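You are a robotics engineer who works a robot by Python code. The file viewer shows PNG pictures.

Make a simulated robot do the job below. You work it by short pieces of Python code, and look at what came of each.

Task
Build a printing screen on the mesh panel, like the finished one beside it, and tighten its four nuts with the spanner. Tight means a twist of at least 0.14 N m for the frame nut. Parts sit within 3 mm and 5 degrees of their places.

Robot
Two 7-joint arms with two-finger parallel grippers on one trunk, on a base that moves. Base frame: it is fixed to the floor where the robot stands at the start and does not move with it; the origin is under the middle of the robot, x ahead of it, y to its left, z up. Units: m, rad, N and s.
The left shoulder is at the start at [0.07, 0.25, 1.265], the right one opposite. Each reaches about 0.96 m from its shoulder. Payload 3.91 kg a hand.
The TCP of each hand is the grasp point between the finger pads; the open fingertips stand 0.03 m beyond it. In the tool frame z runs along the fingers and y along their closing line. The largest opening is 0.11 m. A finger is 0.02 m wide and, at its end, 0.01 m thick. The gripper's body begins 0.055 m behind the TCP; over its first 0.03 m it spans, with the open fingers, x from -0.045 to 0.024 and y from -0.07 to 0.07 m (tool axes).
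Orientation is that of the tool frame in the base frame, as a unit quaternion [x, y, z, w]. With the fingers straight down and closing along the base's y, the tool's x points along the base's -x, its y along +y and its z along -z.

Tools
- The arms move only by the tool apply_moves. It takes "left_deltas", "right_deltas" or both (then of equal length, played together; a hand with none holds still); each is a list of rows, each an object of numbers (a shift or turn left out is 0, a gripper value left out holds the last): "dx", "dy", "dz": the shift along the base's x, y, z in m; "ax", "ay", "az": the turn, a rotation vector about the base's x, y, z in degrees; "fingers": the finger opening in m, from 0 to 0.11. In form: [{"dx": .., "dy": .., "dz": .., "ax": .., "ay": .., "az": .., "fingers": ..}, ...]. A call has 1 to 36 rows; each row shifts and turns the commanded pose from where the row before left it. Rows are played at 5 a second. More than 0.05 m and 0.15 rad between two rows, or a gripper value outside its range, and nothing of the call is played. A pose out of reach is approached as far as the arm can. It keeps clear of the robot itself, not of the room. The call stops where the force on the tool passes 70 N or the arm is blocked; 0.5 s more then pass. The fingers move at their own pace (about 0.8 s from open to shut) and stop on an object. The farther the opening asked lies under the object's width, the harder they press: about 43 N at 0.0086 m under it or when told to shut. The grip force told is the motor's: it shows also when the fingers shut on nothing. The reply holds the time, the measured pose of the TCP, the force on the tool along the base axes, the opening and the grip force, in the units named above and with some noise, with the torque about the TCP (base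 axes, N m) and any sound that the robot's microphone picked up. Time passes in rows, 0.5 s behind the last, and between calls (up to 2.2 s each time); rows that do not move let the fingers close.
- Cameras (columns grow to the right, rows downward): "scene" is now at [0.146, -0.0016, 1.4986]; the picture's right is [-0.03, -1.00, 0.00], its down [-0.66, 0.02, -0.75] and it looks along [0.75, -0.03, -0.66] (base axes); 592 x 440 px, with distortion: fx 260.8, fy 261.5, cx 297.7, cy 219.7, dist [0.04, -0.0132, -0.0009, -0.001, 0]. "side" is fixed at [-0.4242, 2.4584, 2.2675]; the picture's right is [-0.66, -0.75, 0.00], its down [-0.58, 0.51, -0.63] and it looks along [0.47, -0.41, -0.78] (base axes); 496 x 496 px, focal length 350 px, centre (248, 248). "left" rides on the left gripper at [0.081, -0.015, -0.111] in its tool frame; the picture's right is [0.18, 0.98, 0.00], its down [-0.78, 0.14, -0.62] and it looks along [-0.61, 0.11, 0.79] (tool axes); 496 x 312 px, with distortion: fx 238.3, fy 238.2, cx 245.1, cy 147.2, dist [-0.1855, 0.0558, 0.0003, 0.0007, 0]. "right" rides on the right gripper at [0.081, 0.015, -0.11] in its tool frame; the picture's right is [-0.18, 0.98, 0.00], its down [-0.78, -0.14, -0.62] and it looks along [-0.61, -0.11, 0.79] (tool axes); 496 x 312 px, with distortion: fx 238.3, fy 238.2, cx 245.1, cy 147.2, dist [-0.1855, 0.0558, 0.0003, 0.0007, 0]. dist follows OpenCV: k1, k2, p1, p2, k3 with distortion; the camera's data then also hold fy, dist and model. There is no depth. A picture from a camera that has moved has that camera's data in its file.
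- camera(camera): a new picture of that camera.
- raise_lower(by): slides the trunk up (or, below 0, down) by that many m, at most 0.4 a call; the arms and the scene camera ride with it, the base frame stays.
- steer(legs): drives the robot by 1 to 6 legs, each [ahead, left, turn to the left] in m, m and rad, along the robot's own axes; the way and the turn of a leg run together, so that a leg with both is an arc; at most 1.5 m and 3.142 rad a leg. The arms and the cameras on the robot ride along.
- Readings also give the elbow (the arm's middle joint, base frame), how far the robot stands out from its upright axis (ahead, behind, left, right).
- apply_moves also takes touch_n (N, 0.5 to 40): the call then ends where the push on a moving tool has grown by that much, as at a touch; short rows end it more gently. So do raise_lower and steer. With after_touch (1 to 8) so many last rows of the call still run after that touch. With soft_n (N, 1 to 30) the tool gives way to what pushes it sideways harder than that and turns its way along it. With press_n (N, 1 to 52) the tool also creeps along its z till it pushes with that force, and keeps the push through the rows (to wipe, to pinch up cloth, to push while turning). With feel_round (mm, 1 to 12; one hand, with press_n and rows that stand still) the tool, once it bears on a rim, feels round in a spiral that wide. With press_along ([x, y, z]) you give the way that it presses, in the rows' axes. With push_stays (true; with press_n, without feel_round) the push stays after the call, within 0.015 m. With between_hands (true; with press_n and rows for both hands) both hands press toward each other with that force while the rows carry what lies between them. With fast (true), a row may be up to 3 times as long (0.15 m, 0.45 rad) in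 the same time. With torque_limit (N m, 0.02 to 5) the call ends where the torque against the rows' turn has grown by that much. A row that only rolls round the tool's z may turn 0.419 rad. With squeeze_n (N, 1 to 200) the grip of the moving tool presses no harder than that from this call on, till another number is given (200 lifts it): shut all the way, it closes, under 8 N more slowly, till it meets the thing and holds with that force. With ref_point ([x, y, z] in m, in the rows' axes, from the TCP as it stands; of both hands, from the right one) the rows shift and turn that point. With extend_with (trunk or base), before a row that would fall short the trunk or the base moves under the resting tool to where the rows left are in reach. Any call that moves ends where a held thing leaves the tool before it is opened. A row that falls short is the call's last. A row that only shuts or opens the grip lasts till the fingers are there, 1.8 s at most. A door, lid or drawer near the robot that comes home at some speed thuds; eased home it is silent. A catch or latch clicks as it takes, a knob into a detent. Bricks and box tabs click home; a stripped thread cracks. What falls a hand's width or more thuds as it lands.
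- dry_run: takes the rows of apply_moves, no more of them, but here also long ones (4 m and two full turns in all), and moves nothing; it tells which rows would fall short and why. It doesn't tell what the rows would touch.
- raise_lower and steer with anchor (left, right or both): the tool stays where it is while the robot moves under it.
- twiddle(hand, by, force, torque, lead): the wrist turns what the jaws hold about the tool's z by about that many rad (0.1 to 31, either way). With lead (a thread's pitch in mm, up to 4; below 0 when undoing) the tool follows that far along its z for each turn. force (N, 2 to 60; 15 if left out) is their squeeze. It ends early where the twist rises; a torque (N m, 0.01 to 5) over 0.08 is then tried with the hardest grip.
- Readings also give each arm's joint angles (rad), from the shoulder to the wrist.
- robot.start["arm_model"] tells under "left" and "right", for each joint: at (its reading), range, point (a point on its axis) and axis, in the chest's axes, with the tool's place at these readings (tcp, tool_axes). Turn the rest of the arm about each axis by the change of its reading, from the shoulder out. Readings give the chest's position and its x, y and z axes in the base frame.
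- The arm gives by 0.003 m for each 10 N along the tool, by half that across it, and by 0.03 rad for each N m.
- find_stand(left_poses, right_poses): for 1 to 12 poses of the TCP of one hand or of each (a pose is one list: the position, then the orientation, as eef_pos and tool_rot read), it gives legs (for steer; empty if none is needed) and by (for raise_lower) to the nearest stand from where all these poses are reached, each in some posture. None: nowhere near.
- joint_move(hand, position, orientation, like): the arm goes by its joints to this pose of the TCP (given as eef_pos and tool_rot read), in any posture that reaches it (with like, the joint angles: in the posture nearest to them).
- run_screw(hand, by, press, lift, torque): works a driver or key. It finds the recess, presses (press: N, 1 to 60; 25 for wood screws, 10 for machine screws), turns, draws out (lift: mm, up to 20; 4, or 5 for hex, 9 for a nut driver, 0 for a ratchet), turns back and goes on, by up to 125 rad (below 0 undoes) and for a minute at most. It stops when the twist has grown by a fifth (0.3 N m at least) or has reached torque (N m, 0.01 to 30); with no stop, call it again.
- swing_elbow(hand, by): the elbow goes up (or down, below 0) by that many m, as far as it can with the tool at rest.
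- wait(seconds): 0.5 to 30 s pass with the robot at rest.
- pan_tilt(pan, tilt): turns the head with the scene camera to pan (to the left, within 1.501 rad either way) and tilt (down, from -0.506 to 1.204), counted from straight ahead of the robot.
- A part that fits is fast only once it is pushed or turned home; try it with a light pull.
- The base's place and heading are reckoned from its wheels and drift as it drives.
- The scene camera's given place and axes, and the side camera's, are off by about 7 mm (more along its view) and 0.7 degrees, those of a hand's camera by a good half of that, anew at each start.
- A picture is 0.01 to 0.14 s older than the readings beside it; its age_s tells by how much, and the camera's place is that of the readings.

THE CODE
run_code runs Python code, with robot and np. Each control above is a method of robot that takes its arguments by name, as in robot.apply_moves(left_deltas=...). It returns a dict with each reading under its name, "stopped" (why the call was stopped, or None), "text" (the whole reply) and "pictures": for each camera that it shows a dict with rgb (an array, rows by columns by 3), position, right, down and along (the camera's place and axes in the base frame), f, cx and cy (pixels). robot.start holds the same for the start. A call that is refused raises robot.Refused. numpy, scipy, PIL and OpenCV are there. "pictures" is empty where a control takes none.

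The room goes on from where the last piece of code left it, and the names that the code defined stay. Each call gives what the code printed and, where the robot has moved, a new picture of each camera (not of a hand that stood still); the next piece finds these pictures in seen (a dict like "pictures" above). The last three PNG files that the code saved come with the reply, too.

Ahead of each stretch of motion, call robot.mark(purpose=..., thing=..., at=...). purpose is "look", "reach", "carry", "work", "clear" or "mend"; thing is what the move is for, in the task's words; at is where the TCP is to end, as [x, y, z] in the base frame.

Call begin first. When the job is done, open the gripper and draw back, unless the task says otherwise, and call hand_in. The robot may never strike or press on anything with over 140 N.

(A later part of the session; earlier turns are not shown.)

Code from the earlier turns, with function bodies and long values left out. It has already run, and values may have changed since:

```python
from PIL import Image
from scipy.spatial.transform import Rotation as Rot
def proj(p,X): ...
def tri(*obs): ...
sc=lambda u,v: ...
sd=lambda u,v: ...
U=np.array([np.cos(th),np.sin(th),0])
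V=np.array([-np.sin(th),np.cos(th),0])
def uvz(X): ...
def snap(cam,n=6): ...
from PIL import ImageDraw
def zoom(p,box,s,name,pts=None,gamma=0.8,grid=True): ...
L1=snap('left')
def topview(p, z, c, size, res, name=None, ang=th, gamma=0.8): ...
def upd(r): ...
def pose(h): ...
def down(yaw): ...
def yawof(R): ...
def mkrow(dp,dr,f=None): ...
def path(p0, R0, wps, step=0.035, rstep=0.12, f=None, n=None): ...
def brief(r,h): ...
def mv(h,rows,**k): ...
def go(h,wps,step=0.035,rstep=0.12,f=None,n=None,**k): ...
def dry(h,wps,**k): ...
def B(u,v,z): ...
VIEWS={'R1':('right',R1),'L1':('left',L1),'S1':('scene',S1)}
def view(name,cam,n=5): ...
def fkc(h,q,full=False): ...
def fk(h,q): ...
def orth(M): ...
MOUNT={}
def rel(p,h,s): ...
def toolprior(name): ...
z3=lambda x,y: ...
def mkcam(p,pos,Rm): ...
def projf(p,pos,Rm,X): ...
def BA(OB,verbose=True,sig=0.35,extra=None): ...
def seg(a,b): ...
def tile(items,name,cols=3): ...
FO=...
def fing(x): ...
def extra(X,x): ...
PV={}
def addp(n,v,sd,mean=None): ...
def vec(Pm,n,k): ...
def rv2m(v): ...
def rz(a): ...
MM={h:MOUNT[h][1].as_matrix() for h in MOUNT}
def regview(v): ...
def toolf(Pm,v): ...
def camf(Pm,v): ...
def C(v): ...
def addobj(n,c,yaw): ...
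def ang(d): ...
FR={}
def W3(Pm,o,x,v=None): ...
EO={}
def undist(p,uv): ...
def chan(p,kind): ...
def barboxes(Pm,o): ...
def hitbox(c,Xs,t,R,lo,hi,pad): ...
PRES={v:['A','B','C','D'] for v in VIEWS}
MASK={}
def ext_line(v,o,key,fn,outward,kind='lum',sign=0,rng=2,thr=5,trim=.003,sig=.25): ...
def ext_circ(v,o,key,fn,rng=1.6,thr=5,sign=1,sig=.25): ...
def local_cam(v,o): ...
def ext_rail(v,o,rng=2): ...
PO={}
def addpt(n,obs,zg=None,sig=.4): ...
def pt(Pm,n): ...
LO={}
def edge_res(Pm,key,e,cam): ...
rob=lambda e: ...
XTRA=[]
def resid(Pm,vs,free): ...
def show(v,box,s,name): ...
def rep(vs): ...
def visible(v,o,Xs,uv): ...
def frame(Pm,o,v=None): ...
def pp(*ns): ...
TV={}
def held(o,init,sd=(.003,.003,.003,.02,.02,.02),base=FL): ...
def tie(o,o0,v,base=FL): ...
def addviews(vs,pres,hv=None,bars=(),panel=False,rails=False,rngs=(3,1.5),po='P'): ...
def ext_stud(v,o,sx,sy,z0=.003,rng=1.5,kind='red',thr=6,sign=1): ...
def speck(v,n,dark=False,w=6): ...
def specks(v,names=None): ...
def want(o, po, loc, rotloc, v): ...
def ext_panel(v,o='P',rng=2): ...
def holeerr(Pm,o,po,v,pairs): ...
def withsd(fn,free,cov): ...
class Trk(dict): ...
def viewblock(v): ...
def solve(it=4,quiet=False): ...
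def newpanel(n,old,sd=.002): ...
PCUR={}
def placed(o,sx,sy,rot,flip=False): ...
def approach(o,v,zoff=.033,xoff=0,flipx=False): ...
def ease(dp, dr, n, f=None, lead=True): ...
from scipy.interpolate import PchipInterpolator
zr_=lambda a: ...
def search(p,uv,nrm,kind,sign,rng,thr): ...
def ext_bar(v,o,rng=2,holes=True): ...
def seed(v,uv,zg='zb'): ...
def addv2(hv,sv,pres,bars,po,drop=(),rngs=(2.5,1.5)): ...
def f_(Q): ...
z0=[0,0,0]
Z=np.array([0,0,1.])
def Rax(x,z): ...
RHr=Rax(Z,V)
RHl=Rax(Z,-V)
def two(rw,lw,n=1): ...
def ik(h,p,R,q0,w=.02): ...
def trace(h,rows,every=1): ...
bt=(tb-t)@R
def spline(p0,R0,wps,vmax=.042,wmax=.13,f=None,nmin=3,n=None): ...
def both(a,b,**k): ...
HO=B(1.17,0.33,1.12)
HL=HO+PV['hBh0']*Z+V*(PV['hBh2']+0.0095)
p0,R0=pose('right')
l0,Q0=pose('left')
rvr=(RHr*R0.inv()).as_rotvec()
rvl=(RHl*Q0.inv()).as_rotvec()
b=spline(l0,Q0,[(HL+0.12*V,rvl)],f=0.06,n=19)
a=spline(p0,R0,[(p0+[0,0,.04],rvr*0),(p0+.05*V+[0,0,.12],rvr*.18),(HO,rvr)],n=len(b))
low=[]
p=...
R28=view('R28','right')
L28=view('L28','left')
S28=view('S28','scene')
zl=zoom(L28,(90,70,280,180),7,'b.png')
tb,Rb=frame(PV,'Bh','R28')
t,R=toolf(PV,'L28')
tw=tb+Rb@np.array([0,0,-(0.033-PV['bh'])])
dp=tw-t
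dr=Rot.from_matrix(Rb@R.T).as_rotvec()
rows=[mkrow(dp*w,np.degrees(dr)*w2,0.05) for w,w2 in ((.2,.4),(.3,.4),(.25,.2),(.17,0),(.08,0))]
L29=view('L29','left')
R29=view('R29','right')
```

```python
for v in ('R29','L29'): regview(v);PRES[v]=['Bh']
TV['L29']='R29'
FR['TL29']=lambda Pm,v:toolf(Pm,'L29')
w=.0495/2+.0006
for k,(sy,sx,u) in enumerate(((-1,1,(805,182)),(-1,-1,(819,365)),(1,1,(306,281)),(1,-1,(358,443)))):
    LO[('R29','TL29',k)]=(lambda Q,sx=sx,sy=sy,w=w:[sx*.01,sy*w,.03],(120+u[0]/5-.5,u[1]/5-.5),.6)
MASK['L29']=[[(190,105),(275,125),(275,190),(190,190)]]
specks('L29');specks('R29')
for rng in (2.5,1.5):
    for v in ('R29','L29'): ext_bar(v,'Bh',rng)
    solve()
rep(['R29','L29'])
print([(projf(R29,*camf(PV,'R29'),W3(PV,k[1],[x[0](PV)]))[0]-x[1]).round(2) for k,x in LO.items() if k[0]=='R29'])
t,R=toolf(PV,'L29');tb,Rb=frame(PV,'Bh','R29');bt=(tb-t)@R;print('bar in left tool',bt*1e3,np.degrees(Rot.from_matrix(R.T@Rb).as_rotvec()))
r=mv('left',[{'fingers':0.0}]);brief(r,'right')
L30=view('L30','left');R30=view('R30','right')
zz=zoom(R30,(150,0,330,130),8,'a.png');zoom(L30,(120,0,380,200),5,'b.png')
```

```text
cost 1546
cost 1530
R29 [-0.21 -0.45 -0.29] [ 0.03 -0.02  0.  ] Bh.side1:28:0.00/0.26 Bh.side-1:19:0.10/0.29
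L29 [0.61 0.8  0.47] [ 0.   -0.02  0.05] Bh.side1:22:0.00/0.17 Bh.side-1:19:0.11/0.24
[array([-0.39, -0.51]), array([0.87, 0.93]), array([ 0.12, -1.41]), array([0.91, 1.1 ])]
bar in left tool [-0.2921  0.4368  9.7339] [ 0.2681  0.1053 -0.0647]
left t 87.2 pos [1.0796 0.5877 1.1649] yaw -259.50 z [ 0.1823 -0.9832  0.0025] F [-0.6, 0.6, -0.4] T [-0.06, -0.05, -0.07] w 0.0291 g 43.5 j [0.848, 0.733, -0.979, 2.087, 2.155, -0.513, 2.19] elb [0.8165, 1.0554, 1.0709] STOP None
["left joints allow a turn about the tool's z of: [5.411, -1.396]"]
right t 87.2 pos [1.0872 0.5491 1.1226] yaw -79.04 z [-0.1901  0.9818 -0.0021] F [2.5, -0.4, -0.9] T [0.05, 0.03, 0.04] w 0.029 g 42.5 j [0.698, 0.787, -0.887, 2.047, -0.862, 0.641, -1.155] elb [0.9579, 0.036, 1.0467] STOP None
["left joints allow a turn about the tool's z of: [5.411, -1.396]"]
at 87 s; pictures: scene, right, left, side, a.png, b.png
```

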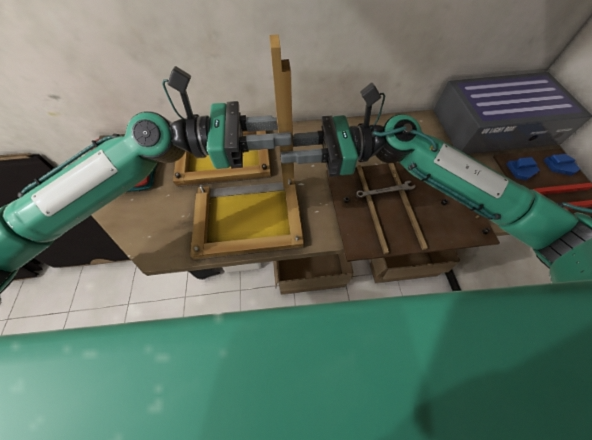

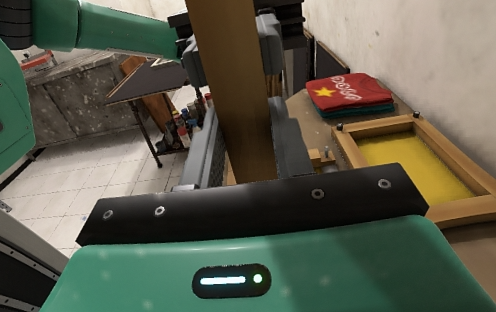

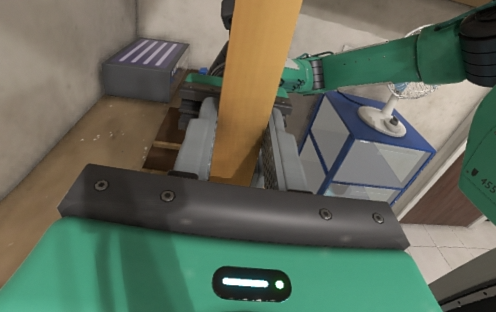

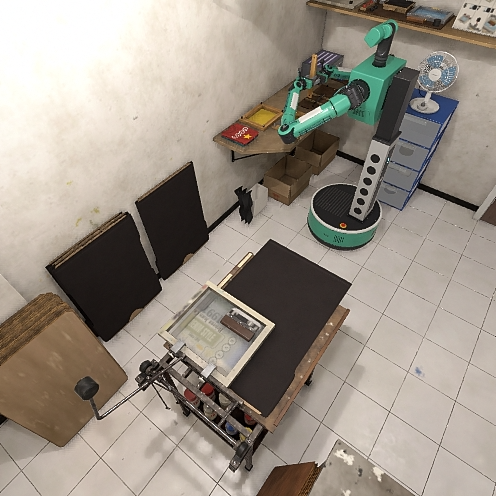

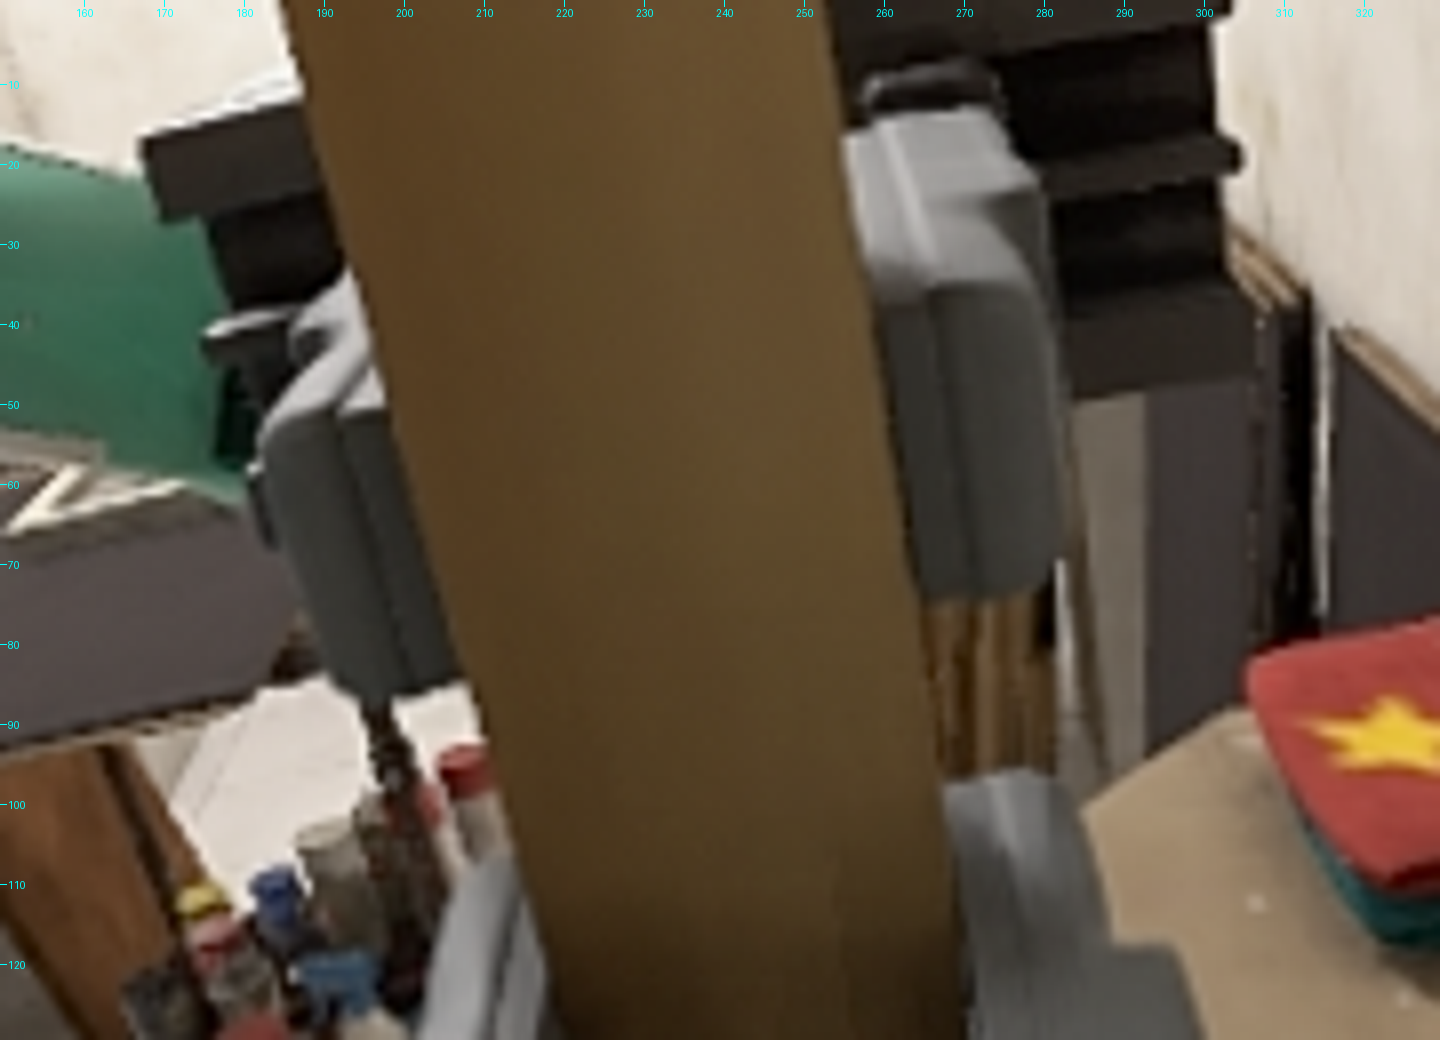

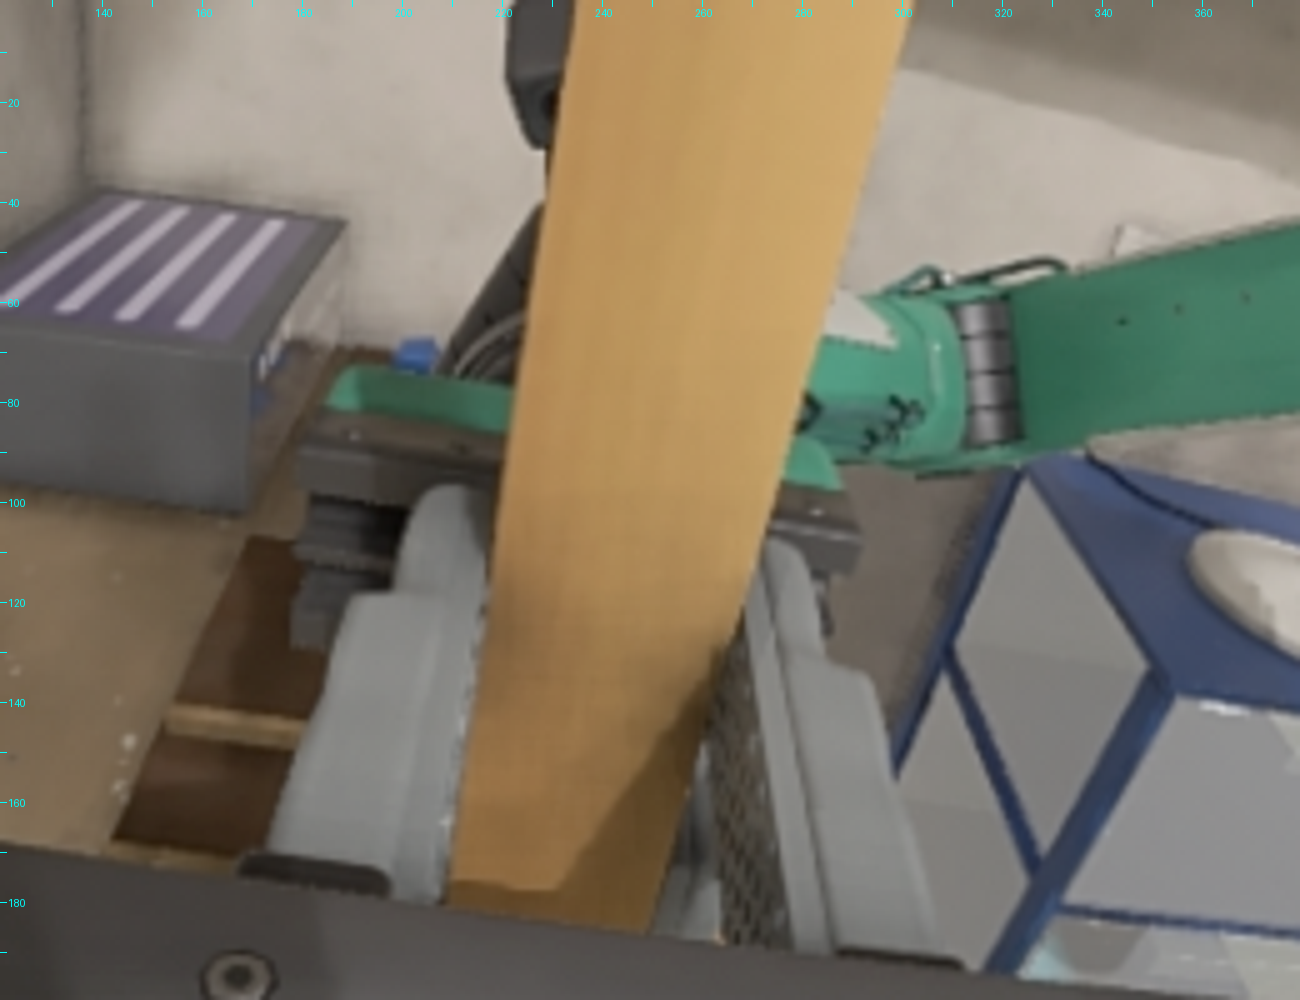

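```python
for v in ('R30','L30'): regview(v);PRES[v]=['Bh']
TV['L30']='R30'
held('Bl',[bt[0],0,bt[2],0,0,0],base=np.eye(3))
def tieL(Pm):
    t,R=toolf(Pm,'L29');tb,Rb=frame(Pm,'Bh','R29');d=(tb-t)@R;x=vec(Pm,'hBl',6);e=Rot.from_matrix(R.T@Rb).as_rotvec()
    return [(d[0]-x[0])/.0002,(d[2]-x[2])/.0004,(e[1]-x[4])/.003,x[3]/.003,x[1]/.0004,x[5]/.003]
XTRA.append(tieL)
del PRES['R30'];[PV.pop(f'vR30_{i}') for i in range(6)];del TV['L30'];PRES['L30']=['Bl']
MASK['L30']=MASK['L29'];ext_bar('L30','Bl',1.5);specks('L30');solve();rep(['L30']);pp(*[f'hBl{i}' for i in range(6)])
N1=np.array([1.1593,0.4131,0.8707]);N3=np.array([1.174,0.1398,0.8707]);N4=np.array([1.0898,0.0524,0.8707])
def orthos(items,name,size=.036,res=.0001,gam=.6,cols=4,ang=0):
    ims=[]
    for v,c in items:
        cam=C(v) if f'v{v}_0' in PV else camraw(v)
        im=topview(cam,c[2],c,(size,size),res,ang=ang)[0];im=Image.fromarray((255*(im/255.)**gam).astype(np.uint8));d=ImageDraw.Draw(im);d.text((3,3),v,fill='cyan');m=im.width/2
        d.line([m-4,m,m+4,m],fill='red');d.line([m,m-4,m,m+4],fill='red');ims.append(im)
    w=ims[0].width;o=Image.new('RGB',(w*cols,w*((len(ims)+cols-1)//cols)))
    for k,i in enumerate(ims): o.paste(i,(k%cols*w,k//cols*w))
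    o.save(name)
def camraw(v):
    h,p=VIEWS[v];t,R=toolprior(v);R=R.as_matrix();m=vec(PV,'m'+h,6);return mkcam(p,t+R@(MOUNT[h][0]+m[:3]),R@rv2m(m[3:])@MM[h])
orthos([('R9',N1),('R22',N1),('R23',N1),('R24',N1),('R19',N1),('R19',N3),('R25',N3),('R19',N4)],'a.png')
```

```text
cost 1542
L30 [-0.09  0.35 -0.22] [0.04 0.02 0.05] Bl.side1:21:0.01/0.20 Bl.side-1:19:0.02/0.39
{'hBl0': (-0.29, 0.38), 'hBl1': (-0.0, 0.14), 'hBl2': (9.77, 0.42), 'hBl3': (0.05, 2.96), 'hBl4': (1.21, 3.43), 'hBl5': (-1.08, 1.87)}
at 87 s; pictures: a.png
```

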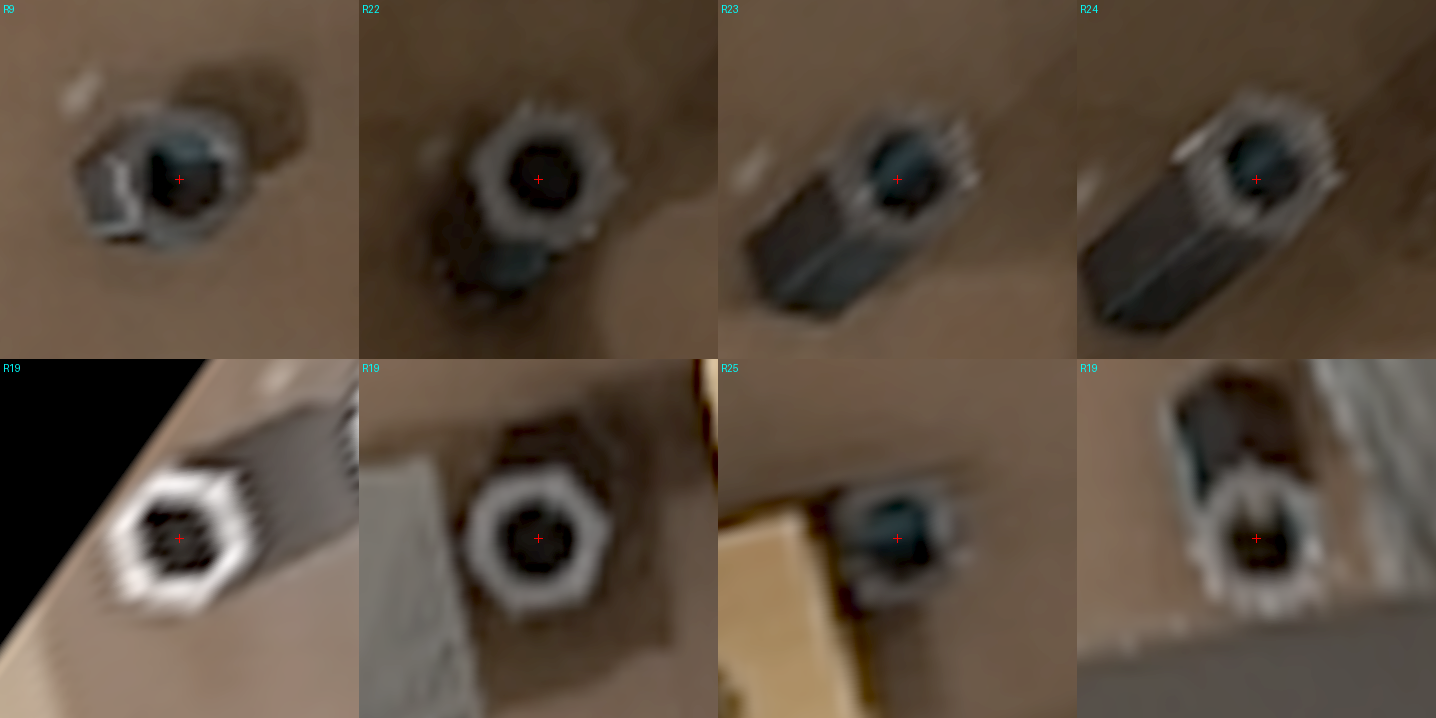

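```python
p0,R0=pose('right');l0,Q0=pose('left')
robot.mark(purpose="clear",thing="far long frame bar",at=list(p0-0.07*V))
r=mv('right',[{'fingers':0.05},mkrow(-0.02*V,z0),mkrow(-0.04*V,z0)])
p0,R0=pose('right')
fin=W3(PV,'P4',[0,-PV['W']/2,0.033]);w1=fin-0.05*U;w1[2]=0.975
rvr=(down(23)*R0.inv()).as_rotvec();rvl=(down(101.6)*Q0.inv()).as_rotvec()
a=spline(p0,R0,[(p0-.045*V,rvr*.12),((N1[0],N1[1],1.0),rvr)],f=0.03,wmax=.14)
b=spline(l0,Q0,[(l0+.03*V,rvl*.15),(l0+.07*V+.04*U-.06*Z,rvl*.75),(w1,rvl)],n=len(a));print(len(a),len(b))
print(robot.dry_run(right_deltas=a,left_deltas=b)['text']);trace('right',a,6);trace('left',b,6)
robot.mark(purpose="carry",thing="far long frame bar",at=list(fin))
r=both(a,b)
R31=view('R31','right');L31=view('L31','left');S31=view('S31','scene')
zoom(R31,(0,0,496,230),3,'a.png');zoom(L31,(0,0,496,230),3,'b.png');zoom(S31,(150,110,350,270),7,'c.png')
```

```text
right t 88.7 pos [1.0975 0.488  1.1207] yaw -79.15 z [-0.1882  0.9821 -0.0049] F [-0.2, -0.3, 0.6] T [0.01, 0.02, -0.01] w 0.0499 g 0.0 j [0.593, 0.894, -0.75, 2.04, -0.738, 0.764, -1.267] elb [0.9271, -0.0003, 1.0554] STOP None
["right joints allow a turn about the tool's z of: [5.585, -2.094]"]
17 17
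every row is in reach
right 0 [ 0.61  0.91 -0.74  2.01 -0.73  0.85 -1.3 ] err 0.000 elbow [ 0.91 -0.18  1.06]
right 6 [ 0.92  0.85 -0.84  1.81 -0.98  1.49 -1.62] err 0.000 elbow [ 0.98 -0.17  1.11]
right 12 [ 1.1   0.76 -1.04  1.84 -1.48  1.74 -2.04] err 0.000 elbow [ 1.02 -0.14  1.14]
right 16 [ 1.12  0.74 -1.21  1.93 -1.86  1.73 -2.26] err 0.000 elbow [ 1.03 -0.13  1.14]
left 0 [ 0.88  0.76 -1.    2.08  2.14 -0.54  2.23] err 0.000 elbow [1.01 0.89 1.08]
left 6 [ 1.3   0.84 -1.24  2.08  1.83 -0.91  2.7 ] err 0.000 elbow [1.04 0.91 1.2 ]
left 12 [ 1.5   0.67 -1.47  1.94  1.64 -1.33  2.86] err 0.000 elbow [1.09 0.85 1.25]
left 16 [ 1.45  0.54 -1.68  1.78  1.43 -1.43  2.86] err 0.000 elbow [1.12 0.81 1.22]
right t 92.5 pos [1.1595 0.4148 1.0011] yaw 23.18 z [-0.002  -0.0004 -1.    ] F [-0.9, 0.2, -0.7] T [0.01, 0.0, 0.0] w 0.03 g 0.0 j [1.11, 0.738, -1.194, 1.946, -1.871, 1.738, -2.253] elb [1.038, 0.0676, 1.1372] STOP None
["left joints allow a turn about the tool's z of: [5.76, -0.175]", "right joints allow a turn about the tool's z of: [5.236, -0.698]"]
left t 92.5 pos [1.1295 0.6907 0.9714] yaw -258.55 z [ 0.0003 -0.0028 -1.    ] F [-0.1, -0.4, -1.1] T [0.0, -0.01, 0.0] w 0.0291 g 42.6 j [1.457, 0.538, -1.698, 1.799, 1.428, -1.412, 2.875] elb [0.9444, 1.0072, 1.2234] STOP None
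["left joints allow a turn about the tool's z of: [5.76, -0.175]", "right joints allow a turn about the tool's z of: [5.236, -0.698]"]
at 92 s; pictures: scene, right, left, side, a.png, b.png, c.png
```

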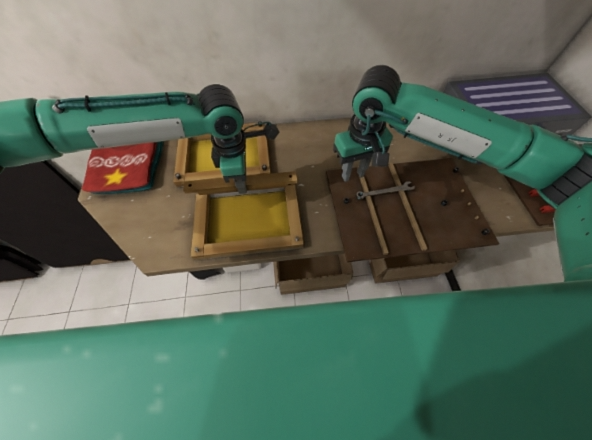

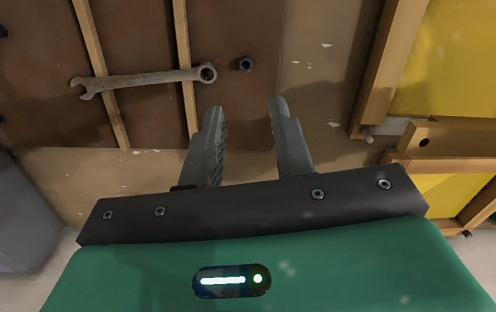

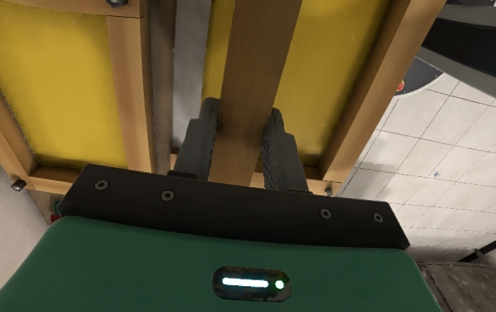

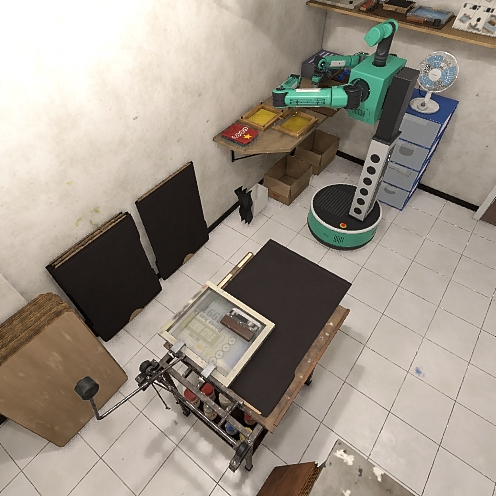

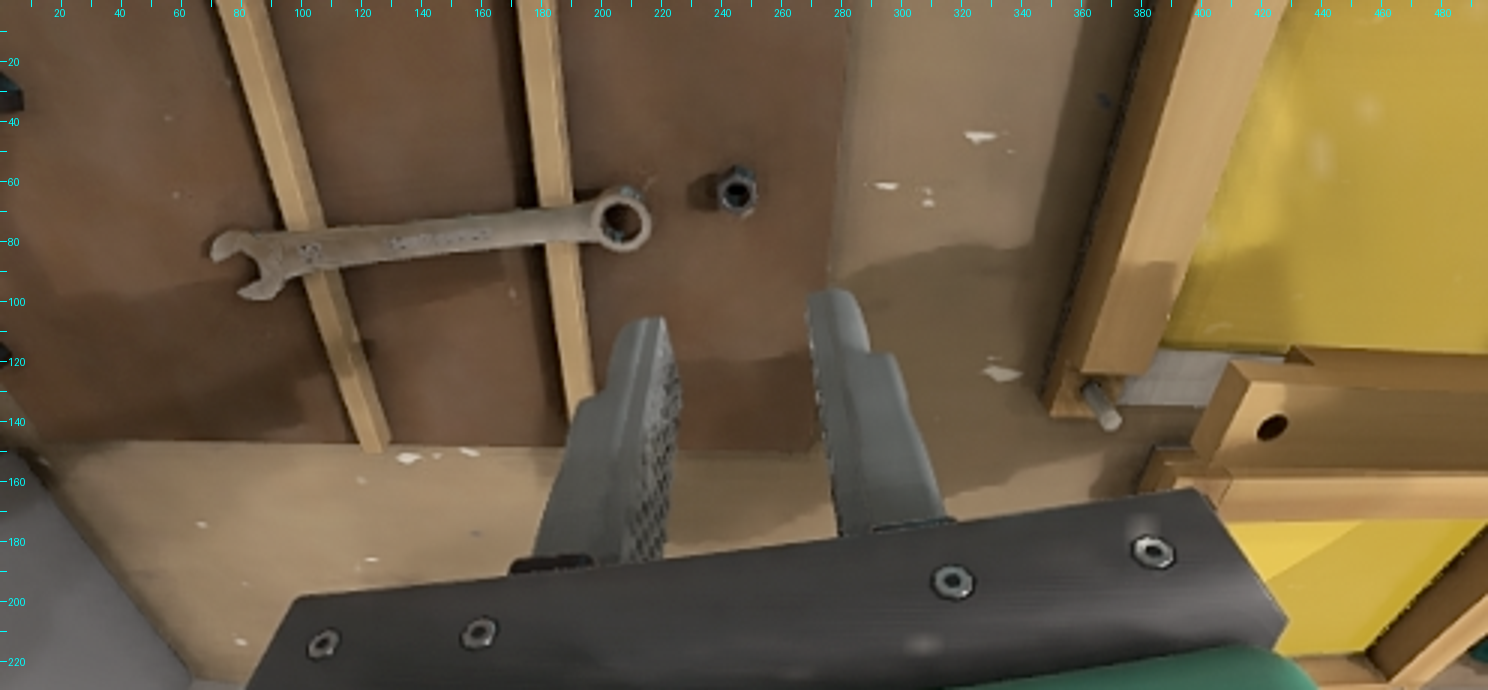

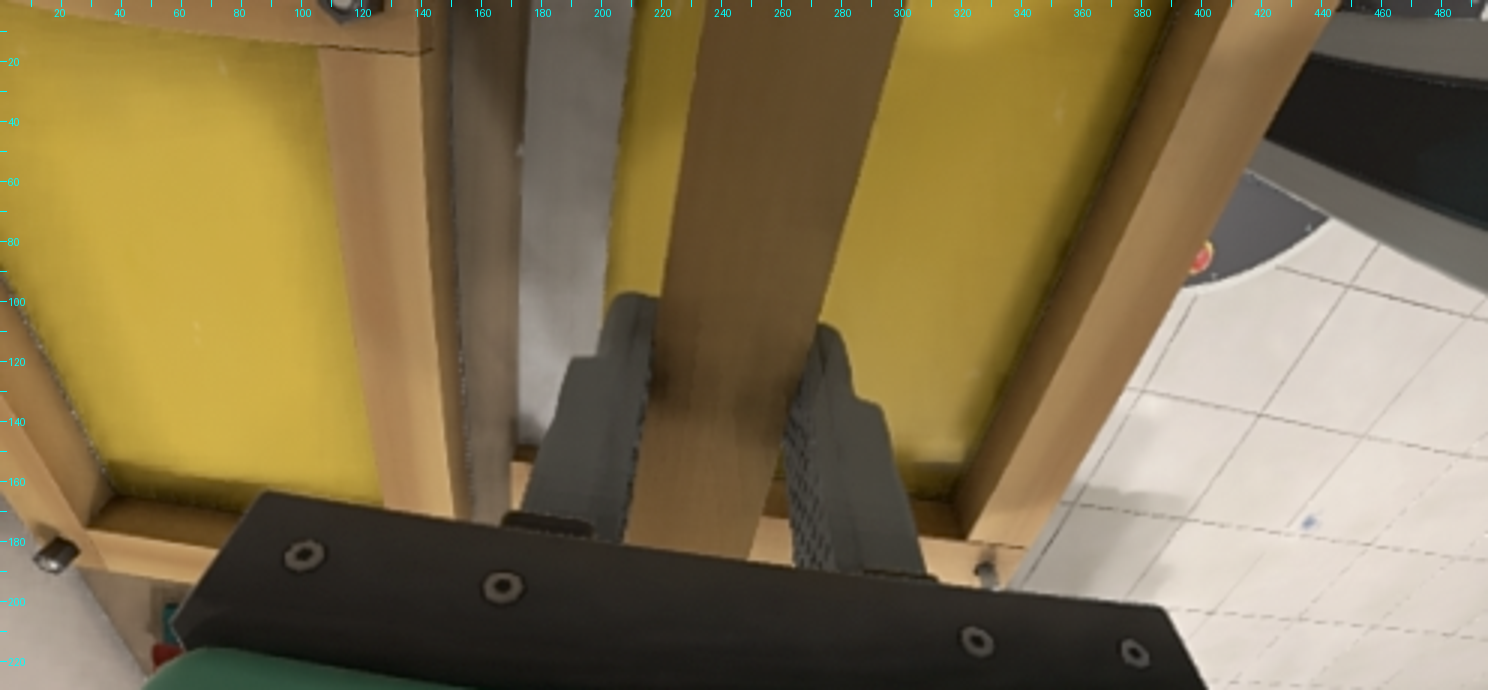

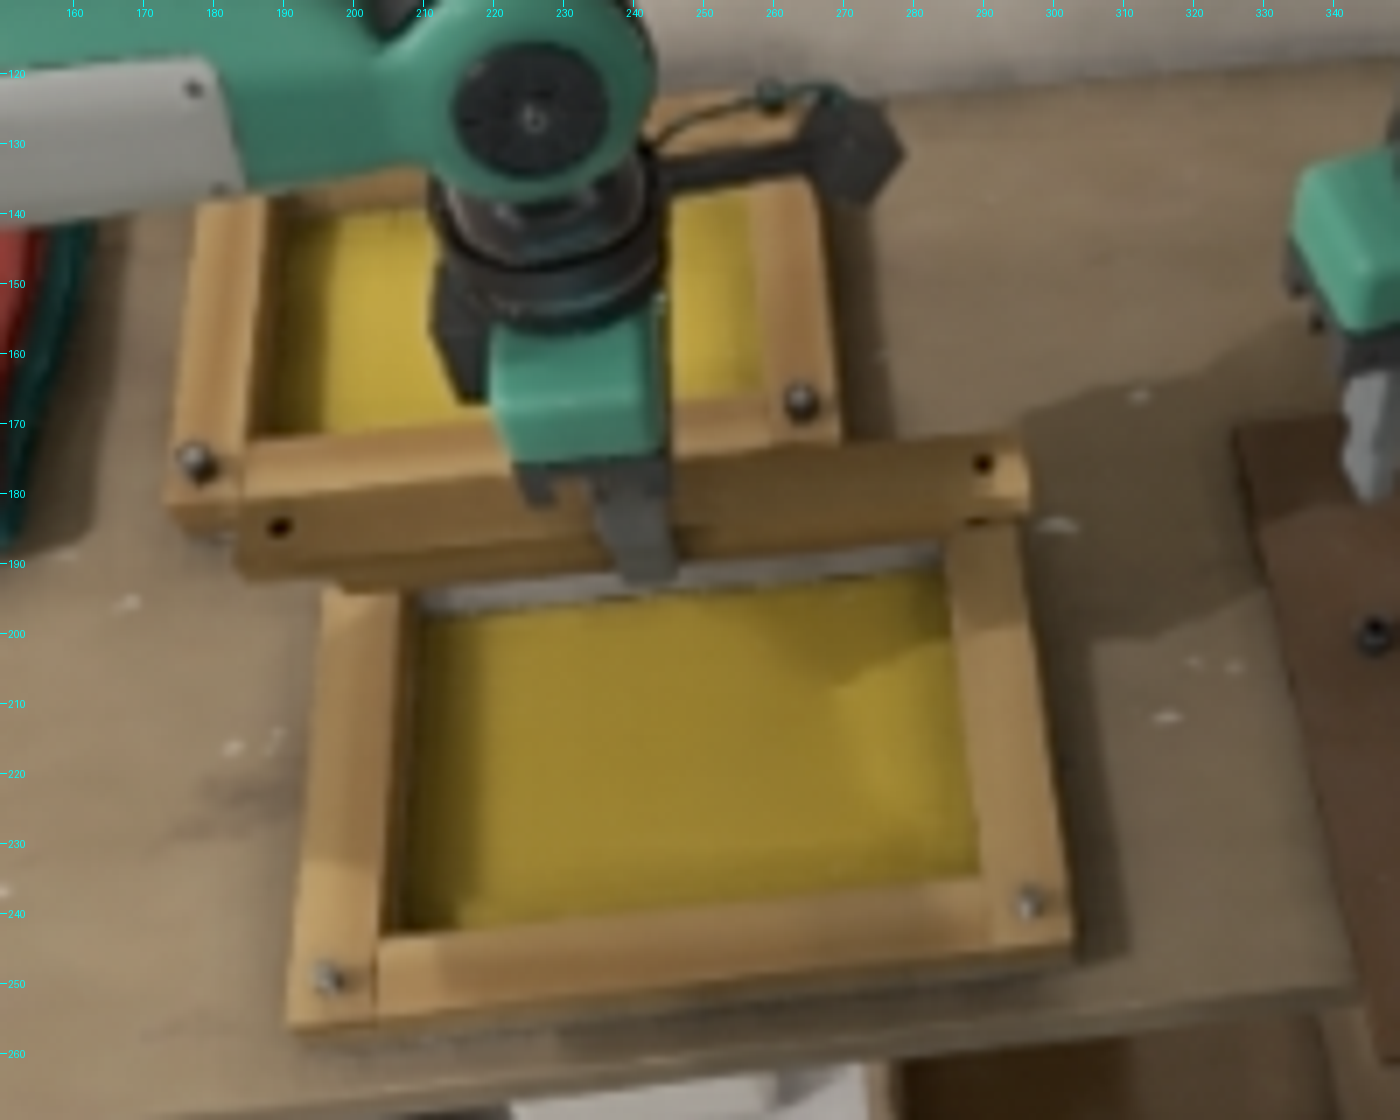

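```python
newpanel('P5','P4',.003);placed('Acp',0,1,0);placed('Dbp',1,0,-90);placed('Cp',-1,0,-90)
fr3=['Acp','Dbp','Cp']
def addv(vs,pres,bars,po,toolv=None,drop=(),rngs=(2.5,1.5),post=None):
    for v in vs:
        PCUR[v]=po;PRES[v]=list(pres)
        if f'v{v}_0' not in PV: regview(v)
        if toolv and v!=toolv: TV[v]=toolv
    for rng in rngs:
        for v in vs:
            for o in bars: ext_bar(v,o,rng)
            ext_panel(v,po,rng);specks(v)
        if post: post(rng)
        for k in list(EO):
            if k[0] in vs and (k[1:] in drop or k in drop): del EO[k]
        free,cov=solve()
    rep(vs);return free,cov
MASK['S25']=[[(380,60),(592,60),(592,300),(380,260)]]
addv(['S25'],fr3,fr3,'P5',rngs=(3,1.5))
MASK['S31']=[[(0,60),(282,100),(282,142),(247,142),(249,195),(234,195),(222,184),(208,168),(208,140),(0,190)],[(330,60),(592,60),(592,200),(330,185)]]
def post(rng):
    for o in 'QS': ext_rail('R31',o,rng)
LO[('R31','P5','st_fr')]=(LO[('R2','P','st_fr')][0],z3(1108,419),.6)
LO[('L31','P5','st_nl')]=(lambda Q:[Q['L']/2,Q['W']/2,Q['hs']],z3(990,580),1.0)
free,cov=addv(['R31','L31','S31'],fr3+['Bl'],fr3+['Bl'],'P5','L31',post=post)
pp('P5x','P5y','P5a',*[o+k for o in fr3 for k in 'xya']);pp(*[f'hBl{i}' for i in range(6)]);pp(*[f'mleft{i}' for i in range(6)])
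RB=np.diag([-1.,1,-1])
dp,dr=want('Bl','P5',[0,-PV['W']/2,PV['hs']+PV['bh']/2+.006],RB,'L31');print(dp,np.degrees(dr))
r=mv('left',ease(dp,dr,5))
R32=view('R32','right');L32=view('L32','left');S32=view('S32','scene')
zoom(R32,(320,60,496,190),8,'a.png');zoom(L32,(0,0,496,230),3,'b.png');zoom(S32,(150,110,350,270),7,'c.png')
```

```text
cost 1613
cost 1579
S25 [ 0.01 -0.11 -0.2 ] [-0.04  0.04 -0.03] Acp.top1:71:-0.00/0.13 Acp.side-1:71:-0.02/0.12 Dbp.side1:49:-0.01/0.13 Dbp.end1:7:0.04/0.13 Dbp.top-1:51:-0.00/0.12 Cp.end1:10:0.15/0.69 Cp.side-1:51:0.01/0.10 P5.il-1:67:-0.21/0.18 P5.ol-1:26:0.04/0.19
cost 1771
cost 1732
R31 [-0.15  0.   -0.  ] [ 0.   -0.09  0.02] Cp.side1:43:-0.01/0.39 Cp.end1:7:-0.05/0.11 Cp.top-1:44:-0.12/0.12 Bl.side1:22:-0.12/0.15 Bl.top1:13:0.09/0.33 Bl.end1:10:0.20/0.51 Bl.hole1:24:0.20/0.11 Bl.side-1:16:0.11/0.20 P5.il-1:10:0.11/0.26 P5.ol-1:4:-0.11/0.19 Q.r-1:37:0.00/0.12 S.r-1:38:0.12/0.27
L31 [-0.56  0.53  1.04] [ 0.01  0.04 -0.01] Acp.side1:68:0.04/0.28 Acp.top-1:67:-0.13/0.11 Dbp.end-1:3:0.19/0.38 Bl.side1:29:-0.07/0.12 Bl.side-1:17:-0.02/0.25 P5.il-1:25:0.20/0.10 P5.ol-1:27:-0.10/0.21
S31 [ 0.08 -0.09  0.36] [-0.   -0.08 -0.03] Acp.top1:71:0.11/0.12 Acp.side-1:71:0.02/0.13 Dbp.side1:51:0.09/0.18 Dbp.top-1:49:0.00/0.12 Cp.side-1:51:0.00/0.11 Bl.side1:54:0.01/0.27 Bl.top1:25:0.10/0.13 Bl.end1:9:0.10/0.15 Bl.side-1:44:-0.20/0.39 Bl.end-1:8:-0.24/0.16 P5.il-1:57:-0.21/0.11
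{'P5x': (1087.94, 0.24), 'P5y': (683.94, 0.35), 'P5a': (101.53, 0.084), 'Acpx': (0.0, 0.4), 'Acpy': (0.18, 0.19), 'Acpa': (-0.12, 0.104), 'Dbpx': (0.13, 0.3), 'Dbpy': (-0.51, 0.29), 'Dbpa': (0.073, 0.142), 'Cpx': (0.11, 0.3), 'Cpy': (-0.07, 0.23), 'Cpa': (0.065, 0.12)}
{'hBl0': (-0.64, 0.33), 'hBl1': (-0.05, 0.12), 'hBl2': (9.61, 0.33), 'hBl3': (1.06, 2.69), 'hBl4': (4.31, 1.96), 'hBl5': (-0.21, 1.23)}
{'mleft0': (-0.28, 0.38), 'mleft1': (2.29, 0.2), 'mleft2': (0.55, 0.32), 'mleft3': (-2.25, 1.1), 'mleft4': (-1.02, 1.23), 'mleft5': (-7.35, 0.96)}
[ 0.0515  0.0104 -0.0569] [0.2735 0.1964 0.1246]
left t 94.5 pos [1.1813 0.7027 0.9161] yaw -258.14 z [-0.0013 -0.0016 -1.    ] F [-0.8, -0.1, -0.1] T [-0.02, 0.0, 0.0] w 0.0291 g 42.5 j [1.395, 0.469, -1.726, 1.574, 1.407, -1.335, 2.738] elb [0.9565, 0.9859, 1.199] STOP None
["left joints allow a turn about the tool's z of: [5.585, -0.175]"]
at 95 s; pictures: scene, left, side, a.png, b.png, c.png
```

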